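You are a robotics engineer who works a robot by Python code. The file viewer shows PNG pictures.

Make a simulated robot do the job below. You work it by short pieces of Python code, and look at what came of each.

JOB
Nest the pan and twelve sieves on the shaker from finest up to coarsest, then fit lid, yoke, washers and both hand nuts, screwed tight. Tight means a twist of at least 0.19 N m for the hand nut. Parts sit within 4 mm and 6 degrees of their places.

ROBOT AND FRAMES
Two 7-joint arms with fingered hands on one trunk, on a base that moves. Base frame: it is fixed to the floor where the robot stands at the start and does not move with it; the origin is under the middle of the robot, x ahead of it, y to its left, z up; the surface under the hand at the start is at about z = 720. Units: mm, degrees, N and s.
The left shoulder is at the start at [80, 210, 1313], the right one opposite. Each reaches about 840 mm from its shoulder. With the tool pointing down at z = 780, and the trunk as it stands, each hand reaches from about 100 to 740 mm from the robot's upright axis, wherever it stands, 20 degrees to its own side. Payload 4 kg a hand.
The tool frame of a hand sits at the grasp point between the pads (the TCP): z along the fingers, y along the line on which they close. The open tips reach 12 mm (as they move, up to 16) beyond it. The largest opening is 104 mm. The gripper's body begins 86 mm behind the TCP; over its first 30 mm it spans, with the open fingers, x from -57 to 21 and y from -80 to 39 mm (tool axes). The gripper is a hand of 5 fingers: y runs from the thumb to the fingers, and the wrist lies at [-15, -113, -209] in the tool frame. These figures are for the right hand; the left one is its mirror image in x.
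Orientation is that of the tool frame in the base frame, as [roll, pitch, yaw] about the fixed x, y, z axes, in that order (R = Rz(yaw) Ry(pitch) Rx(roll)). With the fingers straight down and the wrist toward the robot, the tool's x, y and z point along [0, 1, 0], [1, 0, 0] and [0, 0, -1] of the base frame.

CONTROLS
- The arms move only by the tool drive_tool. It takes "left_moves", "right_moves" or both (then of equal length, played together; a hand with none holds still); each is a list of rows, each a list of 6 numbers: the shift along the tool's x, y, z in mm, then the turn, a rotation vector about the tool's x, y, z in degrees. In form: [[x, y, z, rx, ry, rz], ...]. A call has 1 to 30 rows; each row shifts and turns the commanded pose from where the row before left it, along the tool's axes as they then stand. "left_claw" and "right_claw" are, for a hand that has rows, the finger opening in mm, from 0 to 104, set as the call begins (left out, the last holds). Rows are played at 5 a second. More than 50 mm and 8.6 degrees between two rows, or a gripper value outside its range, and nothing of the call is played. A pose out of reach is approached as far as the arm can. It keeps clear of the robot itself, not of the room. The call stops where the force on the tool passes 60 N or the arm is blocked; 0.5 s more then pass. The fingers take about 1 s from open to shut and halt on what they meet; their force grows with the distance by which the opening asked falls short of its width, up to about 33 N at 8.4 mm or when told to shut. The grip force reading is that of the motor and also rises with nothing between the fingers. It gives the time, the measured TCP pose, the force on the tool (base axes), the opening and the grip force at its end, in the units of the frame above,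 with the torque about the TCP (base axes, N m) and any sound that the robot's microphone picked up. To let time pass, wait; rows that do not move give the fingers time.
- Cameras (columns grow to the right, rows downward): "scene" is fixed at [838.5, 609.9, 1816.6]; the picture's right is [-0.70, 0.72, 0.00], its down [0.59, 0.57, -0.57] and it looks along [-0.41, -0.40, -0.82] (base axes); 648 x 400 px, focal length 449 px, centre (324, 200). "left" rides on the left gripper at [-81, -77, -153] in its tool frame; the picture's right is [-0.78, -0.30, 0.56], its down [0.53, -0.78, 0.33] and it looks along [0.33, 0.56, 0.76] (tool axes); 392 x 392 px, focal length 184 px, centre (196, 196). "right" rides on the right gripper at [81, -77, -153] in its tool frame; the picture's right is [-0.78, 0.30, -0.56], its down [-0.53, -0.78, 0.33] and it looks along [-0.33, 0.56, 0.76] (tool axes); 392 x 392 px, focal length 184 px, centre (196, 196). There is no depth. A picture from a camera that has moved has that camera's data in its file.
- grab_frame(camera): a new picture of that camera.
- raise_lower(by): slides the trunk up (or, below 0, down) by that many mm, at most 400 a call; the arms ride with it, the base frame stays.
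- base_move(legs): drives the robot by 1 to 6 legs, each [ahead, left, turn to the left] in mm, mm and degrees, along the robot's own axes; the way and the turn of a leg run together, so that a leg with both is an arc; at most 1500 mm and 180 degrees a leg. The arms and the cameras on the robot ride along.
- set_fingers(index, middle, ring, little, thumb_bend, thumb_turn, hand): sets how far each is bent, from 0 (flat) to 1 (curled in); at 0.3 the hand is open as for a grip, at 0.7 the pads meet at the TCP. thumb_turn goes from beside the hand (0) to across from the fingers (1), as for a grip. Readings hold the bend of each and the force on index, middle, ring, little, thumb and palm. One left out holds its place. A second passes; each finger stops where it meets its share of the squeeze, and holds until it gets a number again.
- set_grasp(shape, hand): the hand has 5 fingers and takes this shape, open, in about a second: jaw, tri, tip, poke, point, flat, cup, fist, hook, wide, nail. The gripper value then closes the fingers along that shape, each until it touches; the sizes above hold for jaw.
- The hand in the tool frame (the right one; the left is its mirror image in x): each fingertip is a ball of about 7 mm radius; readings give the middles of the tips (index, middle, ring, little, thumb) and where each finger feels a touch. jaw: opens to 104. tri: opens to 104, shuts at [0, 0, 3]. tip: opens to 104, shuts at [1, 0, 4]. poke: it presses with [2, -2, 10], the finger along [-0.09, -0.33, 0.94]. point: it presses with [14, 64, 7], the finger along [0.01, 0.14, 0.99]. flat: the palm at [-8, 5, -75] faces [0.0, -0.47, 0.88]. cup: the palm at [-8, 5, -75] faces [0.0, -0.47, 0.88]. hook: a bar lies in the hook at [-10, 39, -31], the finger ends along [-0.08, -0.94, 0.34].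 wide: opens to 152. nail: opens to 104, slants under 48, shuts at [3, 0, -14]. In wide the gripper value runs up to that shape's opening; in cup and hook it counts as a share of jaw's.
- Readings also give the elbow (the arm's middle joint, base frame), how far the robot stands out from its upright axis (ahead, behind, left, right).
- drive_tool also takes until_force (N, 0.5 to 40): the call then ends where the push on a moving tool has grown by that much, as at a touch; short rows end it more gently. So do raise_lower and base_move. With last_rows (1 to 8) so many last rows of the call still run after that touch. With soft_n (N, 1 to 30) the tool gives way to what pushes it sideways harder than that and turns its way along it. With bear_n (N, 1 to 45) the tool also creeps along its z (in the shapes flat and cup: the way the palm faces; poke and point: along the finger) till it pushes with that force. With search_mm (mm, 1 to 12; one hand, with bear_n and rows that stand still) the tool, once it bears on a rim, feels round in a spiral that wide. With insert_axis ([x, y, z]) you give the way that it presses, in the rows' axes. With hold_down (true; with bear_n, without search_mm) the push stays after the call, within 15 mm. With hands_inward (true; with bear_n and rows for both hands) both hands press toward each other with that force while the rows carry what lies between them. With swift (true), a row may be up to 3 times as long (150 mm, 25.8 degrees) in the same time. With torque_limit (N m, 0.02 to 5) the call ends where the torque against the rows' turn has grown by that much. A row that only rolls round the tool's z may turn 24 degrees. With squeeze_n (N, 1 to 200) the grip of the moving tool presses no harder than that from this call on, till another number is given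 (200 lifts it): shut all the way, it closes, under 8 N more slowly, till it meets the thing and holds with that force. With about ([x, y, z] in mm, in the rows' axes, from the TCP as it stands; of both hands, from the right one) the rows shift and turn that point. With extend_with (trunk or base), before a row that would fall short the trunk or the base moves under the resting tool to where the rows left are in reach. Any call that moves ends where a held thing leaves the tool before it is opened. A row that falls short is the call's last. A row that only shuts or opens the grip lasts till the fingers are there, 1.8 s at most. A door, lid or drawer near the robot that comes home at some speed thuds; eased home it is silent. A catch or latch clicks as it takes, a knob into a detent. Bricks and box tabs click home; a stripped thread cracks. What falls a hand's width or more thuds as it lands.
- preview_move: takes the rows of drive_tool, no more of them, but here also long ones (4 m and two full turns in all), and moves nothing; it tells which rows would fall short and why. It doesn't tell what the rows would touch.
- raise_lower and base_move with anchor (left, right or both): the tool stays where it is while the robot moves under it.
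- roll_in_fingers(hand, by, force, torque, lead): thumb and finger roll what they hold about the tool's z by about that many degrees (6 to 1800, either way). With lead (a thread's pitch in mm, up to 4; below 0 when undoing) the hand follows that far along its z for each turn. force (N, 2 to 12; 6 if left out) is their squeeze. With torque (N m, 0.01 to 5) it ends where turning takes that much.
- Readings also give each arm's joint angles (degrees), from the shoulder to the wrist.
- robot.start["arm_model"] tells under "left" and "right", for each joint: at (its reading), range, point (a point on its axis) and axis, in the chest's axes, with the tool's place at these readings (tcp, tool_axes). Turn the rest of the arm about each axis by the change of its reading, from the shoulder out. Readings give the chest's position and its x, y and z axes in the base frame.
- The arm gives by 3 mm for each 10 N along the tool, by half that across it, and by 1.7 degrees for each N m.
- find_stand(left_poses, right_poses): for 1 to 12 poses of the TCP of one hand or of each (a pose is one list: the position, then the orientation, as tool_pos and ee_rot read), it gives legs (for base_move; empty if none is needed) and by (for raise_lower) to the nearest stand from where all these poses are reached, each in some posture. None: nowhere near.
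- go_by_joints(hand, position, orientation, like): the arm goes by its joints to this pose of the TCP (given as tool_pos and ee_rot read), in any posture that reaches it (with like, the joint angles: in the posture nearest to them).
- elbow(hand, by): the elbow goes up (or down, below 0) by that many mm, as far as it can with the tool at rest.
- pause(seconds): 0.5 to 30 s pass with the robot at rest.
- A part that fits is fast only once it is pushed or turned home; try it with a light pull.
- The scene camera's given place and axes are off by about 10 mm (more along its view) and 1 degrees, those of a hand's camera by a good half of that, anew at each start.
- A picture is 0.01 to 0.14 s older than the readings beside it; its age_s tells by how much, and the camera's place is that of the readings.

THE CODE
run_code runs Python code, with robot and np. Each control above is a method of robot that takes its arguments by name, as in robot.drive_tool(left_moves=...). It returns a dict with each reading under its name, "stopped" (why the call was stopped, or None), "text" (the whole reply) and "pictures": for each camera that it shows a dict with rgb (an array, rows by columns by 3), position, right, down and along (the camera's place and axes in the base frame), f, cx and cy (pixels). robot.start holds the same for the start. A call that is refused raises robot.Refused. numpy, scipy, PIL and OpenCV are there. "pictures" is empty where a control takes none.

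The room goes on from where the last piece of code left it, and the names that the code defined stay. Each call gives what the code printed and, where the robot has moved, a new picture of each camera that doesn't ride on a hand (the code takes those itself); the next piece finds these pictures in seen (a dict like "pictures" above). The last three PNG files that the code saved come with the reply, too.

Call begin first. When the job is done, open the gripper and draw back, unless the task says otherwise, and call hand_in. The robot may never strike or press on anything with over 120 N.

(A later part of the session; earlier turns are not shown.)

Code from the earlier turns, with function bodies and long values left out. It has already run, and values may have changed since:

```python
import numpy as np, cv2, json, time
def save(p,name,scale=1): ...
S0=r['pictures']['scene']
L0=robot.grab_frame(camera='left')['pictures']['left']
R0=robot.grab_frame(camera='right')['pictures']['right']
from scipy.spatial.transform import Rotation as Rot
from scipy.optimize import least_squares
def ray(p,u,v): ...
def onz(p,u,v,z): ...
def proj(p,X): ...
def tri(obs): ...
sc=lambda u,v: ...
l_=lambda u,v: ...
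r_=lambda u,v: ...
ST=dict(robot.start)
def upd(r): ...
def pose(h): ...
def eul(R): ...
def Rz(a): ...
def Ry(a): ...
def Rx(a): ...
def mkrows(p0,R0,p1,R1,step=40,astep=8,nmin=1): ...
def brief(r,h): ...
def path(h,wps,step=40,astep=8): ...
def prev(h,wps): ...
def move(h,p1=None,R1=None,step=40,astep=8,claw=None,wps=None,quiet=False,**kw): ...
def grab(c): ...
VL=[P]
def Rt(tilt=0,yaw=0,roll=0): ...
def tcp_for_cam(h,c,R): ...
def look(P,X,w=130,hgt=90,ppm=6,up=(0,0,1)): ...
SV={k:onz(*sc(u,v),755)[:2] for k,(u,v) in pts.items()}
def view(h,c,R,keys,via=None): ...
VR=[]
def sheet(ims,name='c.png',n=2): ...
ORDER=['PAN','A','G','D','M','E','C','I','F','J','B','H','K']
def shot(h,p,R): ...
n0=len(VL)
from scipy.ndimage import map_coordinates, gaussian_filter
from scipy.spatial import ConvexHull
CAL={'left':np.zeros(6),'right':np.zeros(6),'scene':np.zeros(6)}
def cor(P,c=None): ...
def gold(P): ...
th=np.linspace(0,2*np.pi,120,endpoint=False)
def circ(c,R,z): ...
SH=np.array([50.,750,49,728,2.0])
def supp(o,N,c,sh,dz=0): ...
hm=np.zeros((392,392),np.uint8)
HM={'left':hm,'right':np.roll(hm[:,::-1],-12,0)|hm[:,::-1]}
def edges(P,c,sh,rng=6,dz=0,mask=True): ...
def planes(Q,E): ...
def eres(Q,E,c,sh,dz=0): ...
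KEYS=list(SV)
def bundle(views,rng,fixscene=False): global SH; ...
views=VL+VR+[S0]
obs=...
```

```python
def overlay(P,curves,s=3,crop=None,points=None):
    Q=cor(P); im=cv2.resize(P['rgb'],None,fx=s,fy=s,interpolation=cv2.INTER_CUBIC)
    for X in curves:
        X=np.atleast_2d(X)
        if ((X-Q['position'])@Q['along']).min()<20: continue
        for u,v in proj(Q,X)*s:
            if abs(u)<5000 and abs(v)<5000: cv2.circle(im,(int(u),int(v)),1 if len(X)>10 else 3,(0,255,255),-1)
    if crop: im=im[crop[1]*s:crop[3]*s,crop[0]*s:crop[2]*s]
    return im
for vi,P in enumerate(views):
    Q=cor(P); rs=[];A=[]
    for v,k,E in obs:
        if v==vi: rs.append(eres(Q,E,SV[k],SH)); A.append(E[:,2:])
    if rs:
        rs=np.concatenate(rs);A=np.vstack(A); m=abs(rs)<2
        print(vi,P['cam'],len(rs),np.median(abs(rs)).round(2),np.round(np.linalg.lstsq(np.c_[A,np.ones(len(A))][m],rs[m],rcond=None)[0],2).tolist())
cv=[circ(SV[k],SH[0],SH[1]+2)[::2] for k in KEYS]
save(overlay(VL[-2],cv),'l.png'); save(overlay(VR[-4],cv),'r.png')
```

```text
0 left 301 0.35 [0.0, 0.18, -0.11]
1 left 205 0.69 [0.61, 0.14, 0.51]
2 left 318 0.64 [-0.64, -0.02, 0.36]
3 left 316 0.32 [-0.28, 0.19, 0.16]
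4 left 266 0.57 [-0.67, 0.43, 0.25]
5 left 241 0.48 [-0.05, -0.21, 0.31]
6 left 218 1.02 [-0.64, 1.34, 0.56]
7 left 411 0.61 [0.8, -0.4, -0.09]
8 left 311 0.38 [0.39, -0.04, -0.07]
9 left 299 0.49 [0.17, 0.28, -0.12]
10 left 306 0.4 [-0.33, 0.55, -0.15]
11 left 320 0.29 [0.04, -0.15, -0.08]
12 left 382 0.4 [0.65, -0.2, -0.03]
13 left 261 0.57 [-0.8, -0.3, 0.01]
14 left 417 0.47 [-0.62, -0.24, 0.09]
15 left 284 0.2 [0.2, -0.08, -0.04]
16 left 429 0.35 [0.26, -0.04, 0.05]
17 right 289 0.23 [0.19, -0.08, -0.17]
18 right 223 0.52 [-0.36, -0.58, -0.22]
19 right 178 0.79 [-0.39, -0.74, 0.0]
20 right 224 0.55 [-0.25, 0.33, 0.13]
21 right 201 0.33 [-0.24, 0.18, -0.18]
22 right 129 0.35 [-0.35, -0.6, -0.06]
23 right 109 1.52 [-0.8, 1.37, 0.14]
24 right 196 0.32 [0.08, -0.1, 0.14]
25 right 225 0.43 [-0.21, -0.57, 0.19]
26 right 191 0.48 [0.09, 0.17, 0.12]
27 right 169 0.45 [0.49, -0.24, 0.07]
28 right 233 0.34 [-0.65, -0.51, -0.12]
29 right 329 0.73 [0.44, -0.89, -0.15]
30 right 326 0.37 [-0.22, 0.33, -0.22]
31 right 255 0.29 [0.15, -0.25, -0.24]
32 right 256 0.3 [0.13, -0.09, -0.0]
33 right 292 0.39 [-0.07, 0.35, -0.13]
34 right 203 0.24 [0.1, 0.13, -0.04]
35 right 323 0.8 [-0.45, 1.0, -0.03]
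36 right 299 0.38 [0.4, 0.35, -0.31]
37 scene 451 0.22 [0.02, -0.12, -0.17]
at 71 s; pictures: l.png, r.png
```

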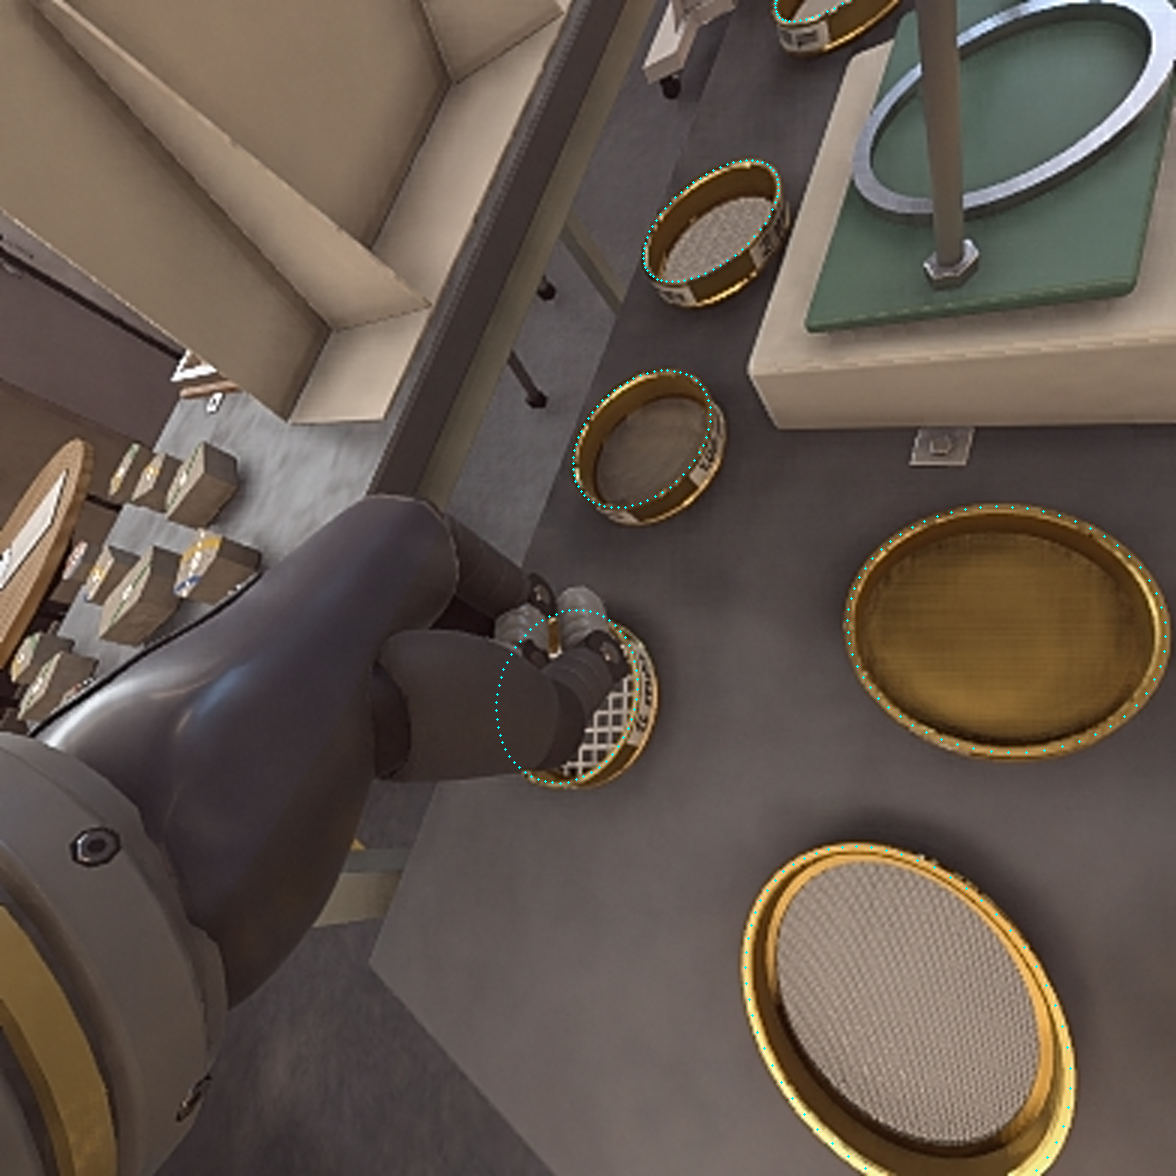

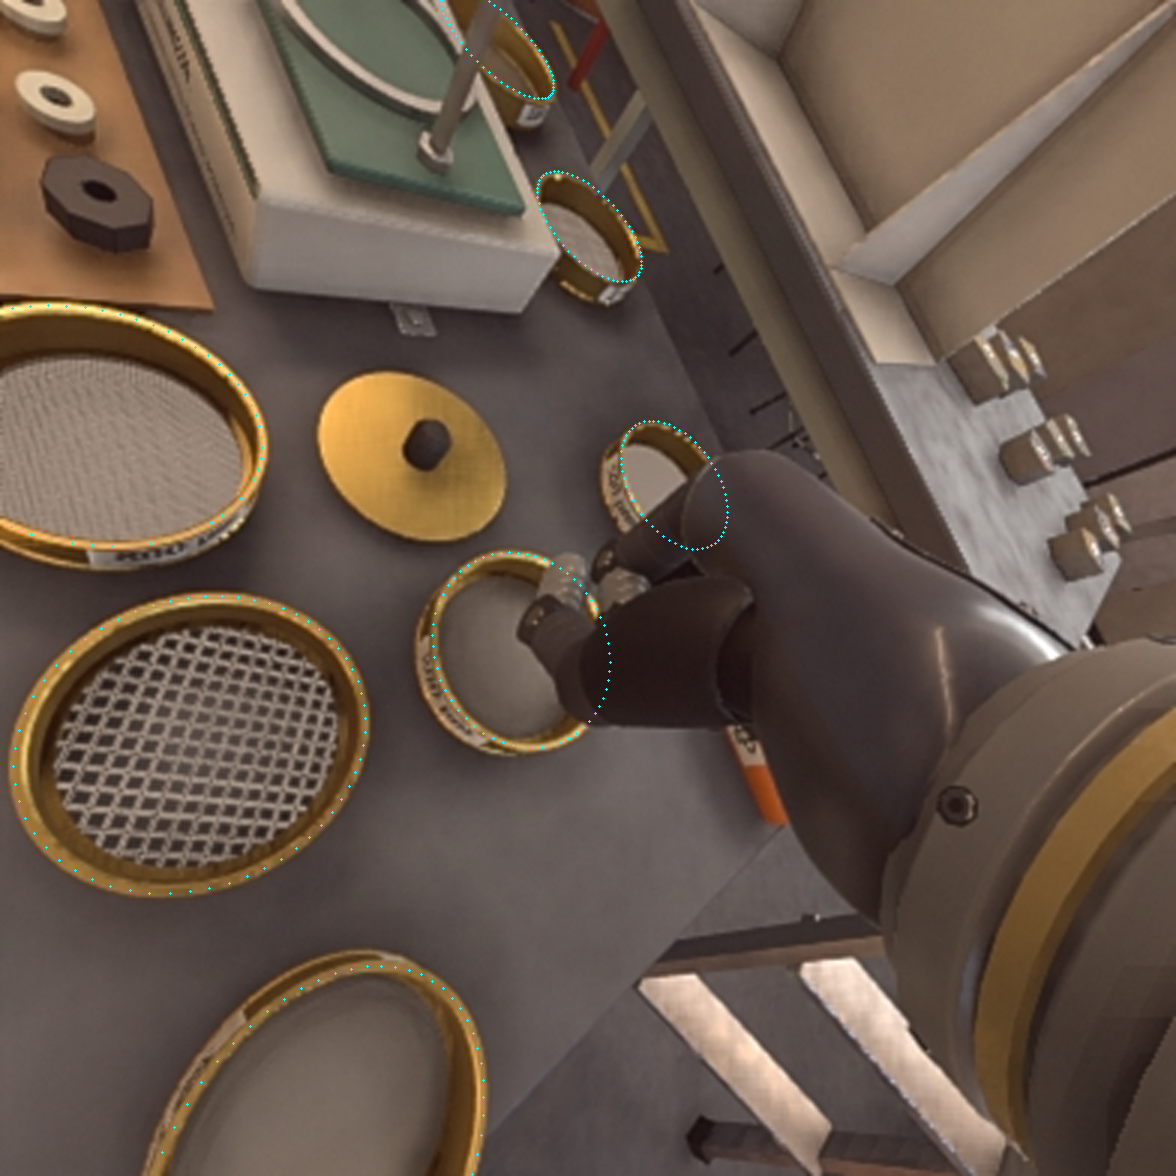

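```python
_cor=cor
def cor(P,c=None):
    c=(CAL[P['cam']] if c is None else c)+P.get('adj',0)
    return _cor(P,c)
def refine(P,keys=None,rng=3):
    keys=KEYS if keys is None else keys
    for it in range(2):
        ob=[(k,E) for k in keys for E in [edges(P,SV[k],SH,rng)] if E is not None]
        if not ob: return
        def f(a):
            Q=_cor(P,CAL[P['cam']]+a)
            return np.concatenate([eres(Q,E,SV[k],SH)/2 for k,E in ob]+[a/np.array([.7,.7,.7,.2,.2,.2])*0.5])
        P['adj']=least_squares(f,P.get('adj',np.zeros(6)),loss='cauchy',f_scale=0.4).x
for it in range(3):
    for P in views: refine(P)
    obs=bundle(views,2.5)
for k in ORDER: print(k,SV[k])
def ortho(P,x0,x1,y0,y1,z,ppm=4):
    Q=cor(P); ys,xs=np.meshgrid(y1-(np.arange(int((y1-y0)*ppm))+.5)/ppm,x1-(np.arange(int((x1-x0)*ppm))+.5)/ppm)
    uv=proj(Q,np.stack([xs,ys,np.full_like(xs,z)],-1).reshape(-1,3)).reshape(xs.shape+(2,)).astype(np.float32)-.5
    return cv2.remap(P['rgb'],uv[...,0],uv[...,1],cv2.INTER_CUBIC)
def grid(im,x0,x1,y0,y1,ppm=4,st=20):
    im=im.copy()
    for x in range(int(np.ceil(x0/st))*st,int(x1)+1,st):
        v=int((x1-x)*ppm); im[min(v,im.shape[0]-1),::4]=(0,255,255); cv2.putText(im,str(x),(0,v-2),0,.4,(255,255,0))
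    for y in range(int(np.ceil(y0/st))*st,int(y1)+1,st):
        u=int((y1-y)*ppm); im[::4,min(u,im.shape[1]-1)]=(0,255,255); cv2.putText(im,str(y),(u+1,10),0,.4,(255,255,0))
    return im
save(VL[8],'a.png',3); save(VL[9],'b.png',3); save(VR[12],'c.png',3)
```

```text
228 10435 med 0.25 {'left': [-0.22, -1.77, -6.13, 0.35, 0.47, 0.17], 'right': [8.29, 6.16, -5.96, -0.13, -0.06, -0.23], 'scene': [3.55, -2.93, -13.2, -0.12, -0.77, 0.37]} [ 50.6 748.8  49.6 726.4   2. ]
228 10415 med 0.24 {'left': [-0.1, -1.79, -6.15, 0.36, 0.45, 0.18], 'right': [8.2, 6.19, -5.97, -0.12, -0.05, -0.23], 'scene': [2.86, -2.51, -13.24, -0.11, -0.74, 0.36]} [ 50.6 748.9  49.7 726.4   2. ]
228 10422 med 0.24 {'left': [-0.09, -1.8, -6.17, 0.36, 0.45, 0.18], 'right': [8.19, 6.19, -5.99, -0.12, -0.05, -0.23], 'scene': [2.86, -2.51, -13.24, -0.11, -0.75, 0.36]} [ 50.6 748.9  49.7 726.4   2. ]
PAN [457.1 315.5]
A [ 321.5 -366.9]
G [660.  231.4]
D [ 462.6 -236.6]
M [327.5 300.3]
E [ 628.8 -168. ]
C [327.8 -99.8]
I [460.7 463. ]
F [667.9  56.4]
J [327.1 565.2]
B [ 328.  -224.6]
H [647.4 402.1]
K [327.5 425.3]
at 71 s; pictures: a.png, b.png, c.png
```

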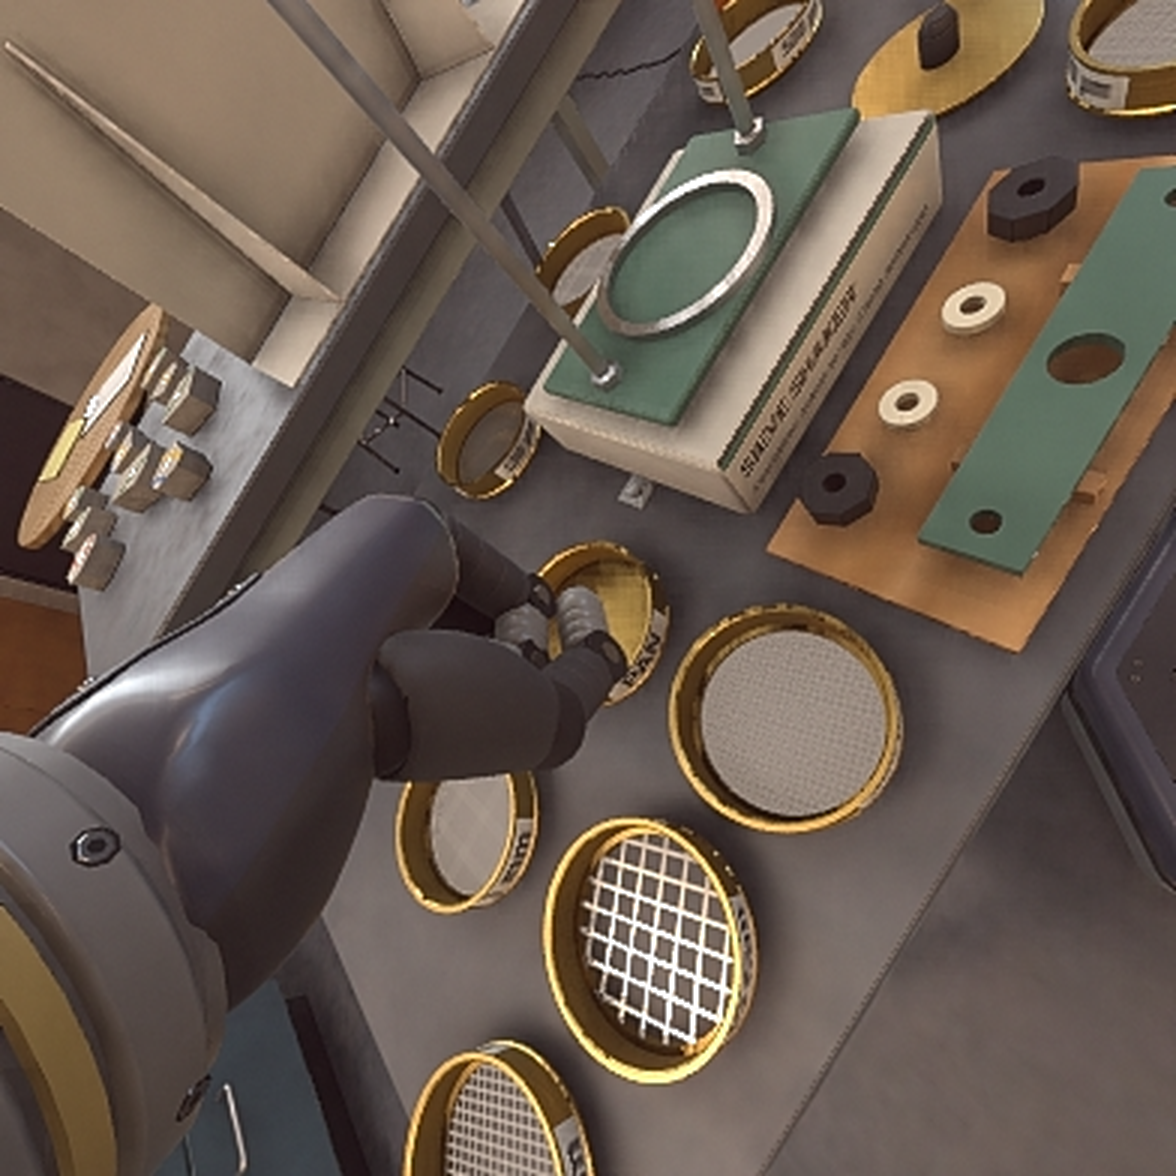

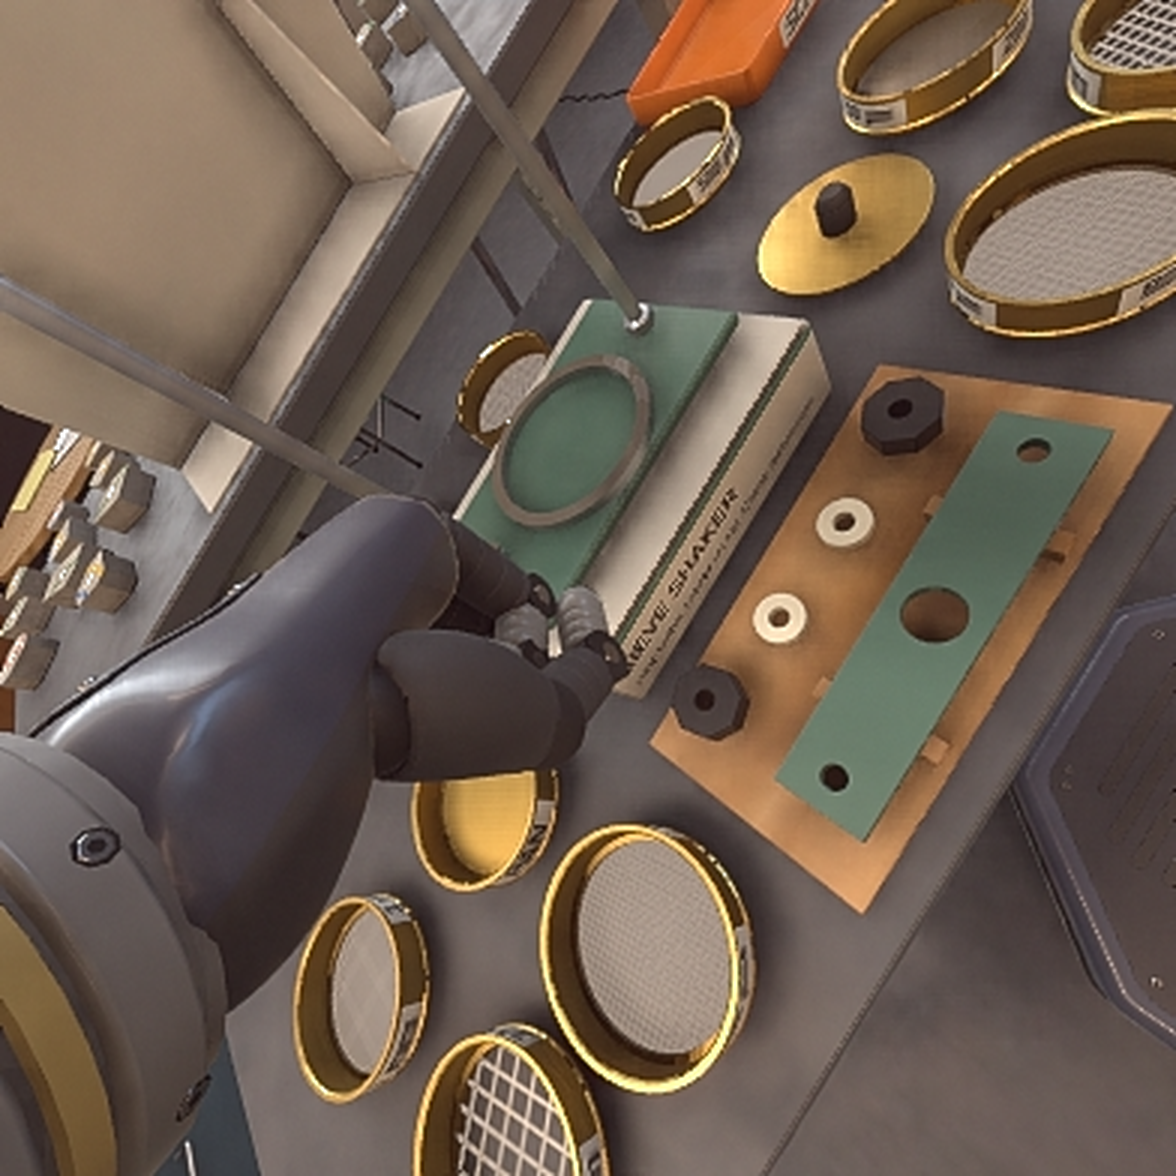

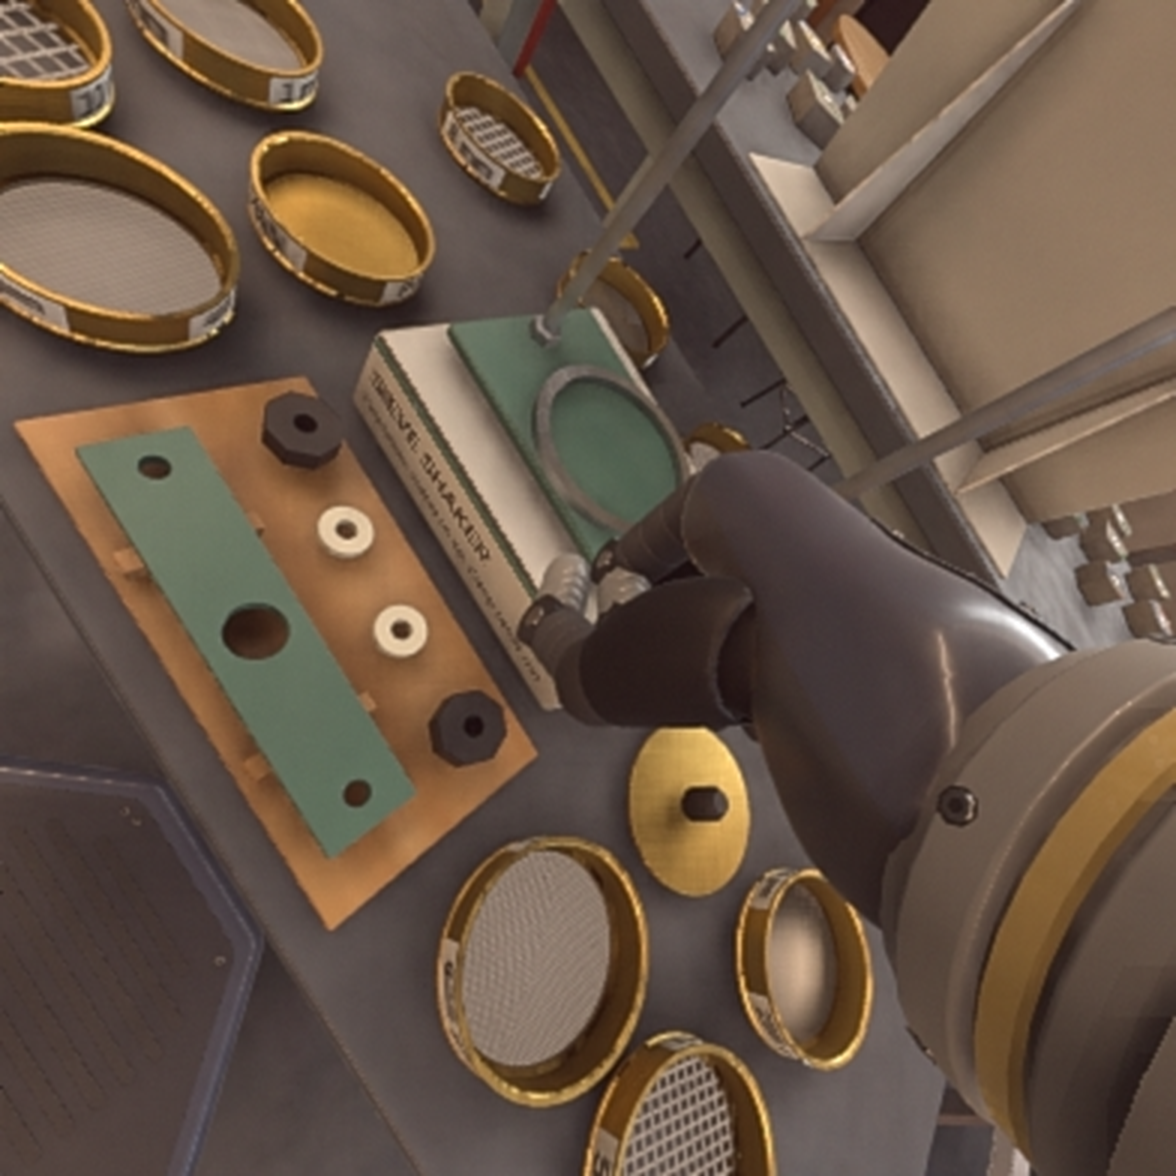

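```python
a_=lambda u,v:(cor(VL[8]),u/3,v/3); b_=lambda u,v:(cor(VL[9]),u/3,v/3); c_=lambda u,v:(cor(VR[12]),u/3,v/3); d_=lambda u,v:(cor(VR[11]),u/3,v/3)
sc=lambda u,v:(cor(S0),150+u/4,90+v/4); l_=lambda u,v:(cor(L0),u/2,v/2); r_=lambda u,v:(cor(R0),u/2,v/2)
refine(L0);refine(R0)
T={}
T['wL']=tri([a_(907,402),b_(779,617),c_(346,529),d_(186,427)])
T['wR']=tri([a_(973,305),b_(844,522),c_(401,629),d_(271,522)])
T['nL']=tri([a_(834,483),b_(704,700),c_(305,423),d_(125,323)])
T['nR']=tri([a_(1031,186),b_(900,408),c_(473,726),d_(385,609)])
T['yC']=tri([a_(1086,358),b_(935,614),c_(256,631),d_(70,470)])
T['yL']=tri([a_(986,521),b_(834,777),c_(154,467)])
T['yR']=tri([b_(1034,450),c_(357,793),d_(245,652)])
T['yc1']=tri([a_(919,539),b_(776,776),c_(189,427)])
T['yc2']=tri([a_(1022,570),b_(866,839),c_(77,446)])
T['yc3']=tri([b_(999,411),c_(415,793),d_(326,665)])
T['yc4']=tri([b_(1113,430),c_(334,856),d_(213,722)])
T['bc1']=tri([a_(767,552),b_(650,743),c_(307,377)])
T['bc3']=tri([b_(879,365),c_(537,754),d_(458,677)])
T['rodLtop']=tri([sc(587,322),l_(531,175),r_(21,328)])
T['rodRtop']=tri([sc(372,151),l_(742,3),r_(274,464)])
T['rodLb']=tri([a_(605,372),c_(546,327),d_(387,295),sc(616,636)])
T['rodRb']=tri([a_(748,130),b_(639,314),d_(571,478),sc(449,488)])
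T['plate']=tri([a_(674,421),c_(449,324)])
T['plate2']=tri([a_(857,109),b_(736,313),d_(538,520)])
T['knob']=tri([b_(835,193),c_(717,803),a_(938,14)])
for k,v in T.items(): print(k,v[0],[float(x) for x in v[1]])
ims=[grid(ortho(P,420,580,10,190,797,3),420,580,10,190,3) for P in (VL[8],VL[9],VR[12],VL[15],VR[17],S0)]
sheet(ims,'c.png',3)
```

```text
wL [352.4 130.4 738.9] [0.3, 0.5, 0.2, 0.6]
wR [349.4  72.7 738.8] [0.2, 0.3, 0.2, 0.6]
nL [359.1 185.8 748.4] [0.2, 0.3, 0.3, 0.6]
nR [351.5  12.4 747.9] [0.5, 0.3, 0.4, 0.4]
yC [292.1 100.2 744.7] [0.3, 0.4, 0.4, 0.9]
yL [292.4 182.  745.1] [0.1, 0.1, 0.2]
yR [292.5  18.2 744.8] [0.3, 0.2, 0.4]
yc1 [312.9 197.3 743. ] [0.7, 1.1, 0.7]
yc2 [271.9 197.  745.1] [0.7, 1.6, 1.0]
yc3 [312.7   2.9 744.1] [0.3, 0.2, 0.3]
yc4 [272.5   2.3 742.8] [0.7, 1.2, 1.4]
bc1 [385.  225.2 723.3] [0.9, 0.3, 1.1]
bc3 [384.8 -24.4 724.3] [0.5, 0.1, 0.4]
rodLtop [ 493.2  183.2 1131.7] [3.2, 1.1, 2.5]
rodRtop [ 492.9   19.5 1133.8] [2.1, 1.6, 2.8]
rodLb [491.4 182.8 803.3] [0.6, 0.6, 1.0, 0.8]
rodRb [491.2  19.  803.8] [0.9, 1.7, 1.3, 0.7]
plate [433.2 196.5 795.2] [1.0, 1.0]
plate2 [435.1   4.8 793.1] [1.5, 1.7, 3.0]
knob [ 454.7 -112.3  754.2] [1.1, 0.3, 1.2]
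at 71 s; pictures: c.png
```

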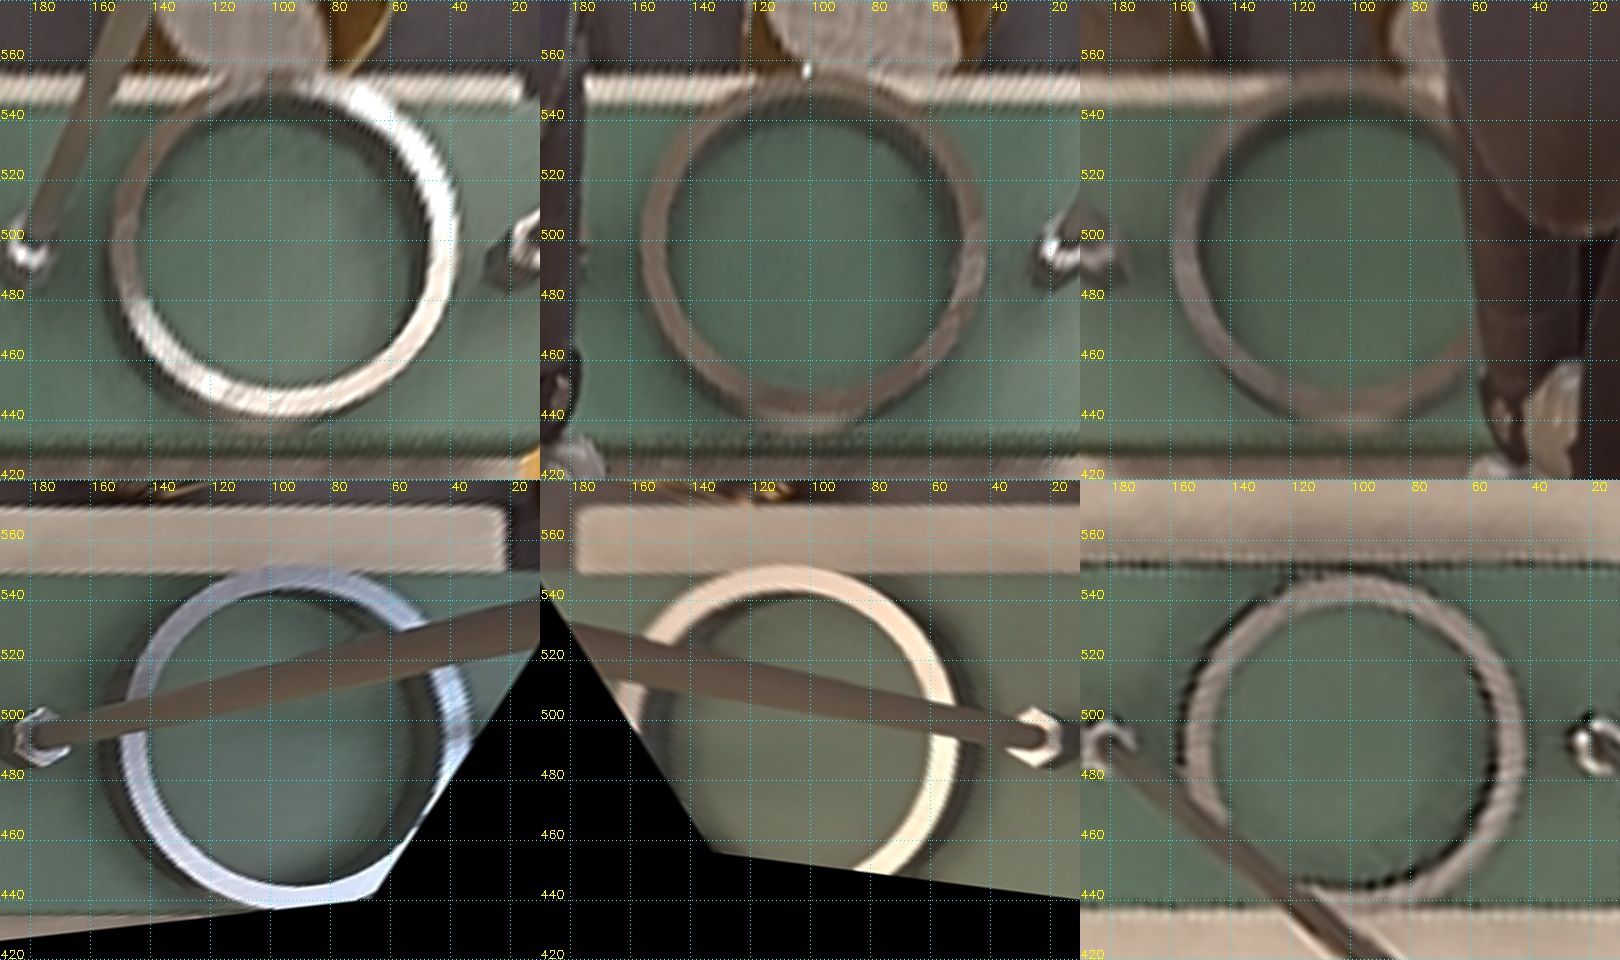

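```python
def drawc(im,c,Rs,x1,y1,ppm):
    im=im.copy()
    for R in Rs:
        for X in circ(c,R,0)[::2]: cv2.circle(im,(int((y1-X[1])*ppm),int((x1-X[0])*ppm)),1,(255,0,0),-1)
    return im
ims=[drawc(grid(ortho(P,420,570,10,190,803.5,3),420,570,10,190,3),(492.3,100.5),(48,56),570,190,3) for P in (VL[8],VL[9],VR[12],VL[15],VR[17],S0)]
sheet(ims,'c.png',3)
sheet([look(cor(VL[3]),[*SV['J'],738],ppm=7,w=120,hgt=80),look(cor(VL[1]),[*SV['I'],738],ppm=7,w=120,hgt=80),look(cor(VR[11]),[*SV['B'],738],ppm=7,w=120,hgt=80),look(cor(VL[4]),[*SV['PAN'],738],ppm=7,w=120,hgt=80)],'d.png',2)
```

```text
at 71 s; pictures: c.png, d.png
```

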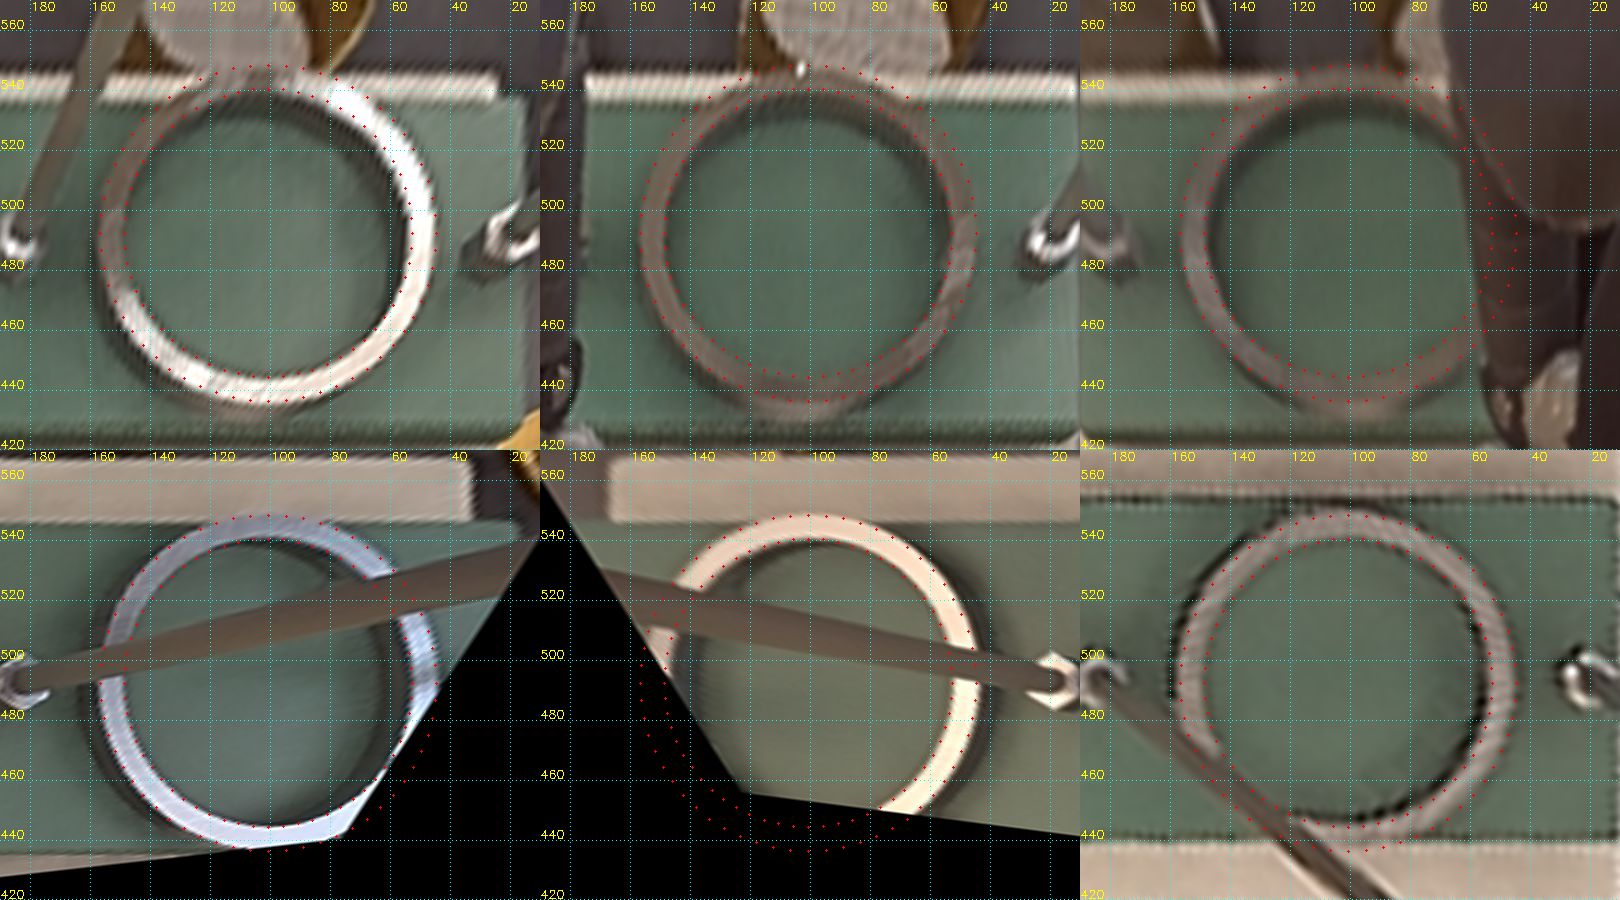

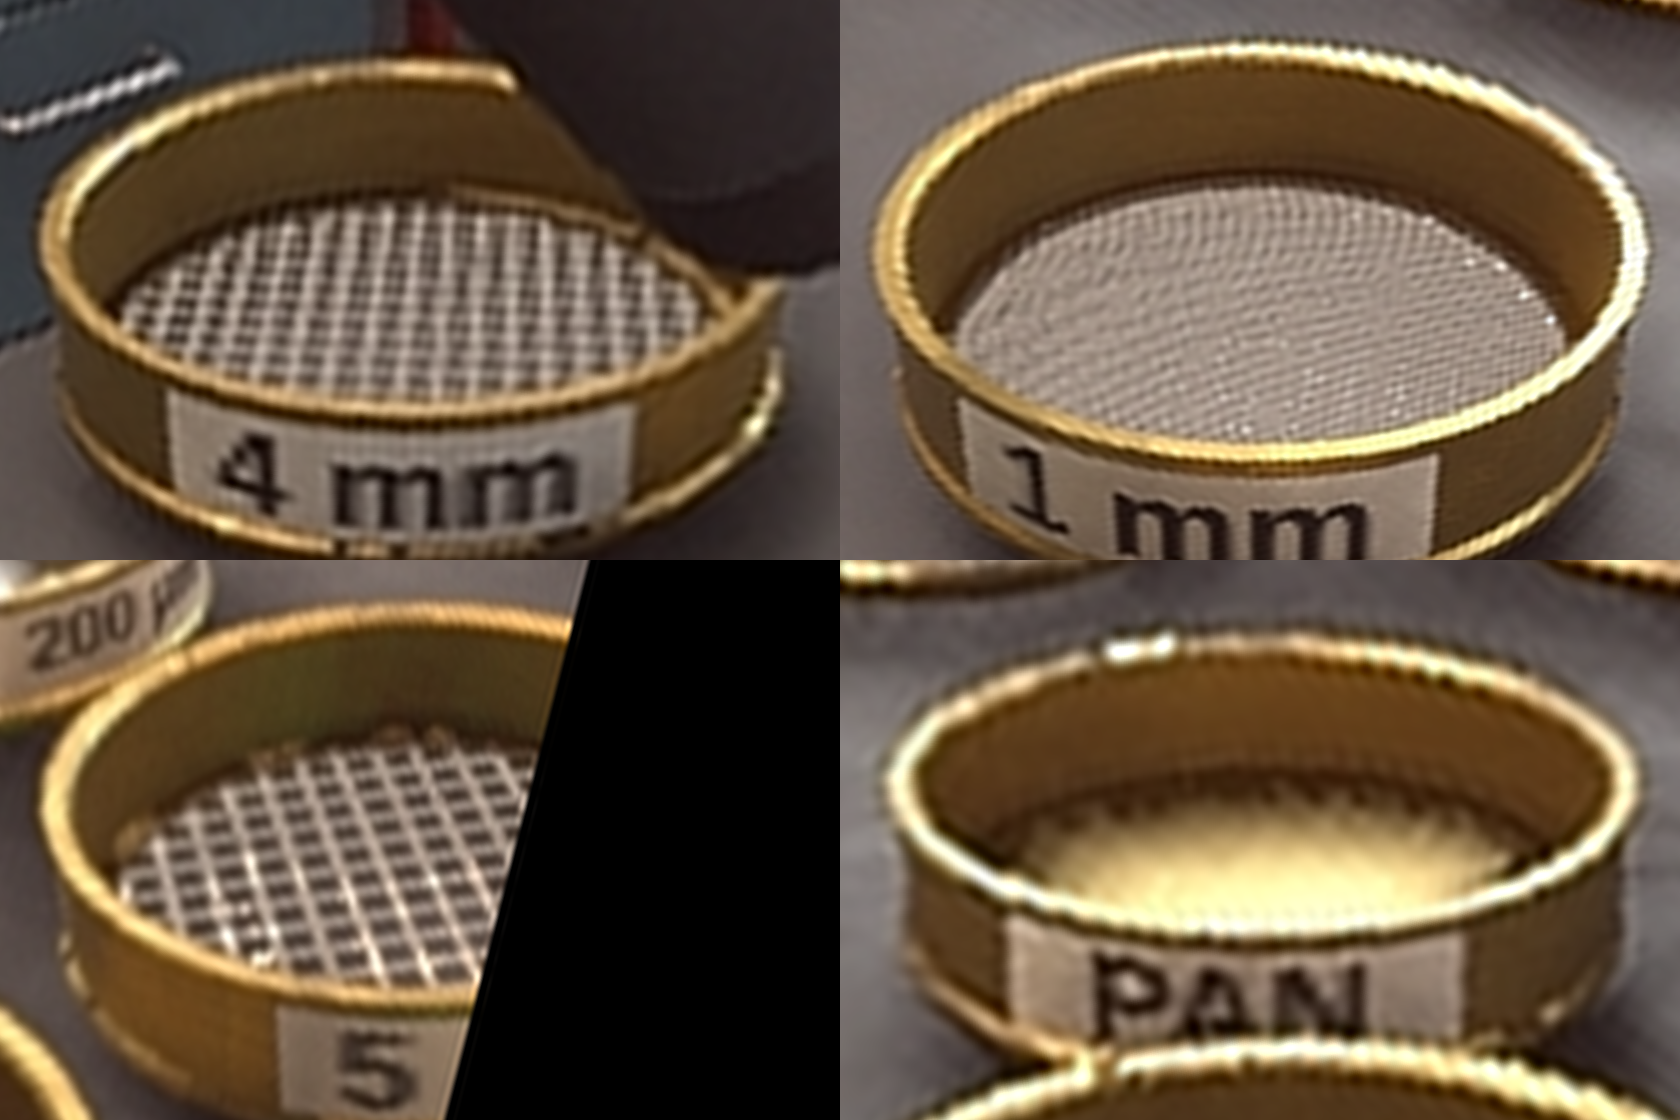

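```python
CEN=np.array([492.5,100.3])
def hold(h,claw=None,n=3,**kw):
    a={h+'_moves':[[0]*6]*n}
    if claw is not None:a[h+'_claw']=claw
    return upd(robot.drive_tool(**a,**kw))
r=upd(robot.set_grasp(shape='wide',hand='left')); print(r['left_gripper_width'],r['left_fingertips'],r['left_bend'])
for w in(130,120,112,102,92):
    r=hold('left',w); print(w,r['left_gripper_width'],r['left_fingertips'],r['left_bend'])
r=hold('left',120)
P=grab('left');P['cam']='left'
p,R=pose('left'); tips=p+np.array(ST['left_fingertips'])@R.T
save(overlay(P,[tips]),'l.png')
```

```text
146.5 [[-7.3, 76.4, -11.0], [10.9, 75.1, -9.2], [28.4, 73.9, -11.2], [45.9, 67.6, -26.8], [-0.5, -81.5, -12.1]] [0.19, 0.21, 0.21, 0.16, 0.0, 1.0]
130 130.7 [[-5.8, 71.0, -5.3], [10.6, 70.9, -4.1], [27.0, 72.3, -7.7], [42.7, 68.6, -26.3], [0.0, -71.7, -6.4]] [0.23, 0.23, 0.21, 0.15, 0.0, 1.0]
120 119.5 [[-5.5, 65.9, -1.3], [11.4, 67.4, 0.2], [27.2, 68.2, -4.8], [43.3, 63.6, -24.5], [0.1, -67.2, -2.7]] [0.26, 0.26, 0.25, 0.21, 0.06, 0.98]
112 113.8 [[-6.3, 62.0, 1.2], [11.1, 62.5, 2.2], [27.5, 63.7, -1.4], [43.0, 59.2, -20.1], [-0.1, -63.0, -1.5]] [0.29, 0.28, 0.28, 0.28, 0.2, 0.97]
102 98.0 [[-6.7, 57.5, 2.7], [10.7, 57.9, 2.9], [28.6, 59.4, 0.2], [43.1, 54.4, -18.3], [-0.3, -58.6, 1.6]] [0.31, 0.31, 0.31, 0.32, 0.35, 0.97]
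92 91.1 [[-6.3, 52.9, 4.3], [11.8, 54.2, 3.5], [27.6, 54.1, 0.1], [42.0, 50.5, -16.0], [-0.1, -53.9, 3.3]] [0.35, 0.34, 0.34, 0.36, 0.36, 0.98]
at 85 s; pictures: scene, l.png
```

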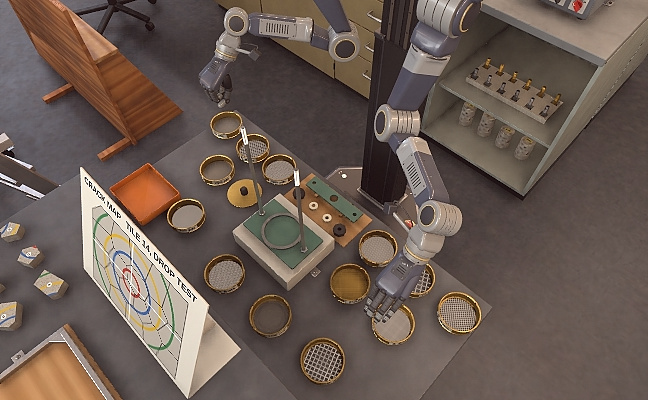

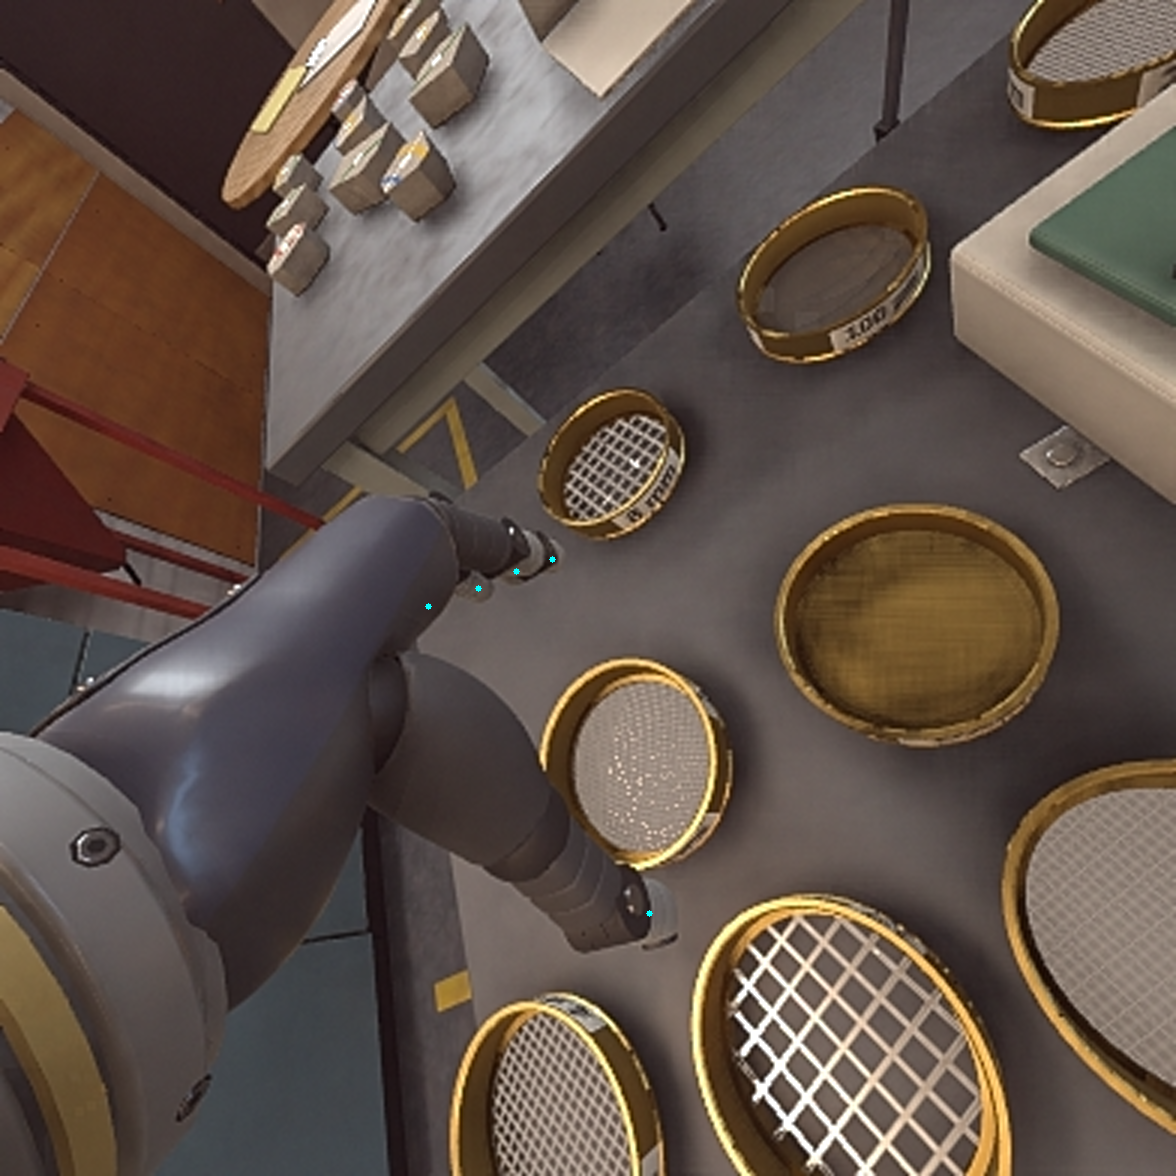

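```python
print('table2 corner',tri([(cor(VL[0]),320/3,400/3),(cor(VL[15]),90/3,660/3)][:1]+[(cor(P),268/3,470/3)]))
print('table2 other',tri([(cor(VR[0]),733/3,413/3),(cor(VR[18]),299,150),(cor(VR[19]),655-392,898-784)]))
def perr(h,p,R):
    q,Q=pose(h); return np.array(p)-q,np.degrees(Rot.from_matrix(R@Q.T).as_rotvec())
def settle(h,p,R,tol=0.7,atol=0.35,n=3,**kw):
    for i in range(n):
        e,a=perr(h,p,R)
        if np.abs(e).max()<tol and np.abs(a).max()<atol: break
        r=move(h,p,R,quiet=True,**kw)
        if r['stopped']: break
    return perr(h,p,R)
def okpath(h,wps):
    rows=path(h,wps,200,40)
    r=robot.preview_move(**{h+'_moves':rows})
    ok=r['text'].startswith('every row')
    if not ok: print(r['text'])
    return ok
def gpose(h,c,z,yaw):
    R=Rt(0,yaw); off=np.array([3.,0,0]) if h=='left' else np.array([-3.,0,0])
    return np.array([c[0],c[1],z])-R@off,R
def gp(h):
    P=grab(h);P['cam']=h;P['tool']=pose(h);return P
h='left'
p,R=gpose(h,SV['PAN'],785,-35)
assert okpath(h,[(p,R),(p-[0,0,42],R)])
move(h,p,R); print(settle(h,p,R))
P=gp(h); tips=pose(h)[0]+np.array(ST['left_fingertips'])@pose(h)[1].T
save(overlay(P,[tips,tips-[0,0,42],circ(SV['PAN'],50.6,750.5)]),'l.png')
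```

```text
table2 corner (array([763.4, 622.3, 845.7]), [np.float64(0.8), np.float64(0.8)])
table2 other (array([ 779.3, -417.5,  846.3]), [np.float64(6.3), np.float64(3.2), np.float64(4.4)])
left t 86.1 stop: None pos [457.5, 315.7, 785.3] rot [179.9, 0.1, 54.7] F [0.6, 0.6, 0.7] T [0.0, 0.0, 0.01] w 115.5 gf 0.0
(array([ 1.1,  0.4, -0.7]), array([-0.2, -0.1, -0.4]))
at 88 s; pictures: scene, l.png
```

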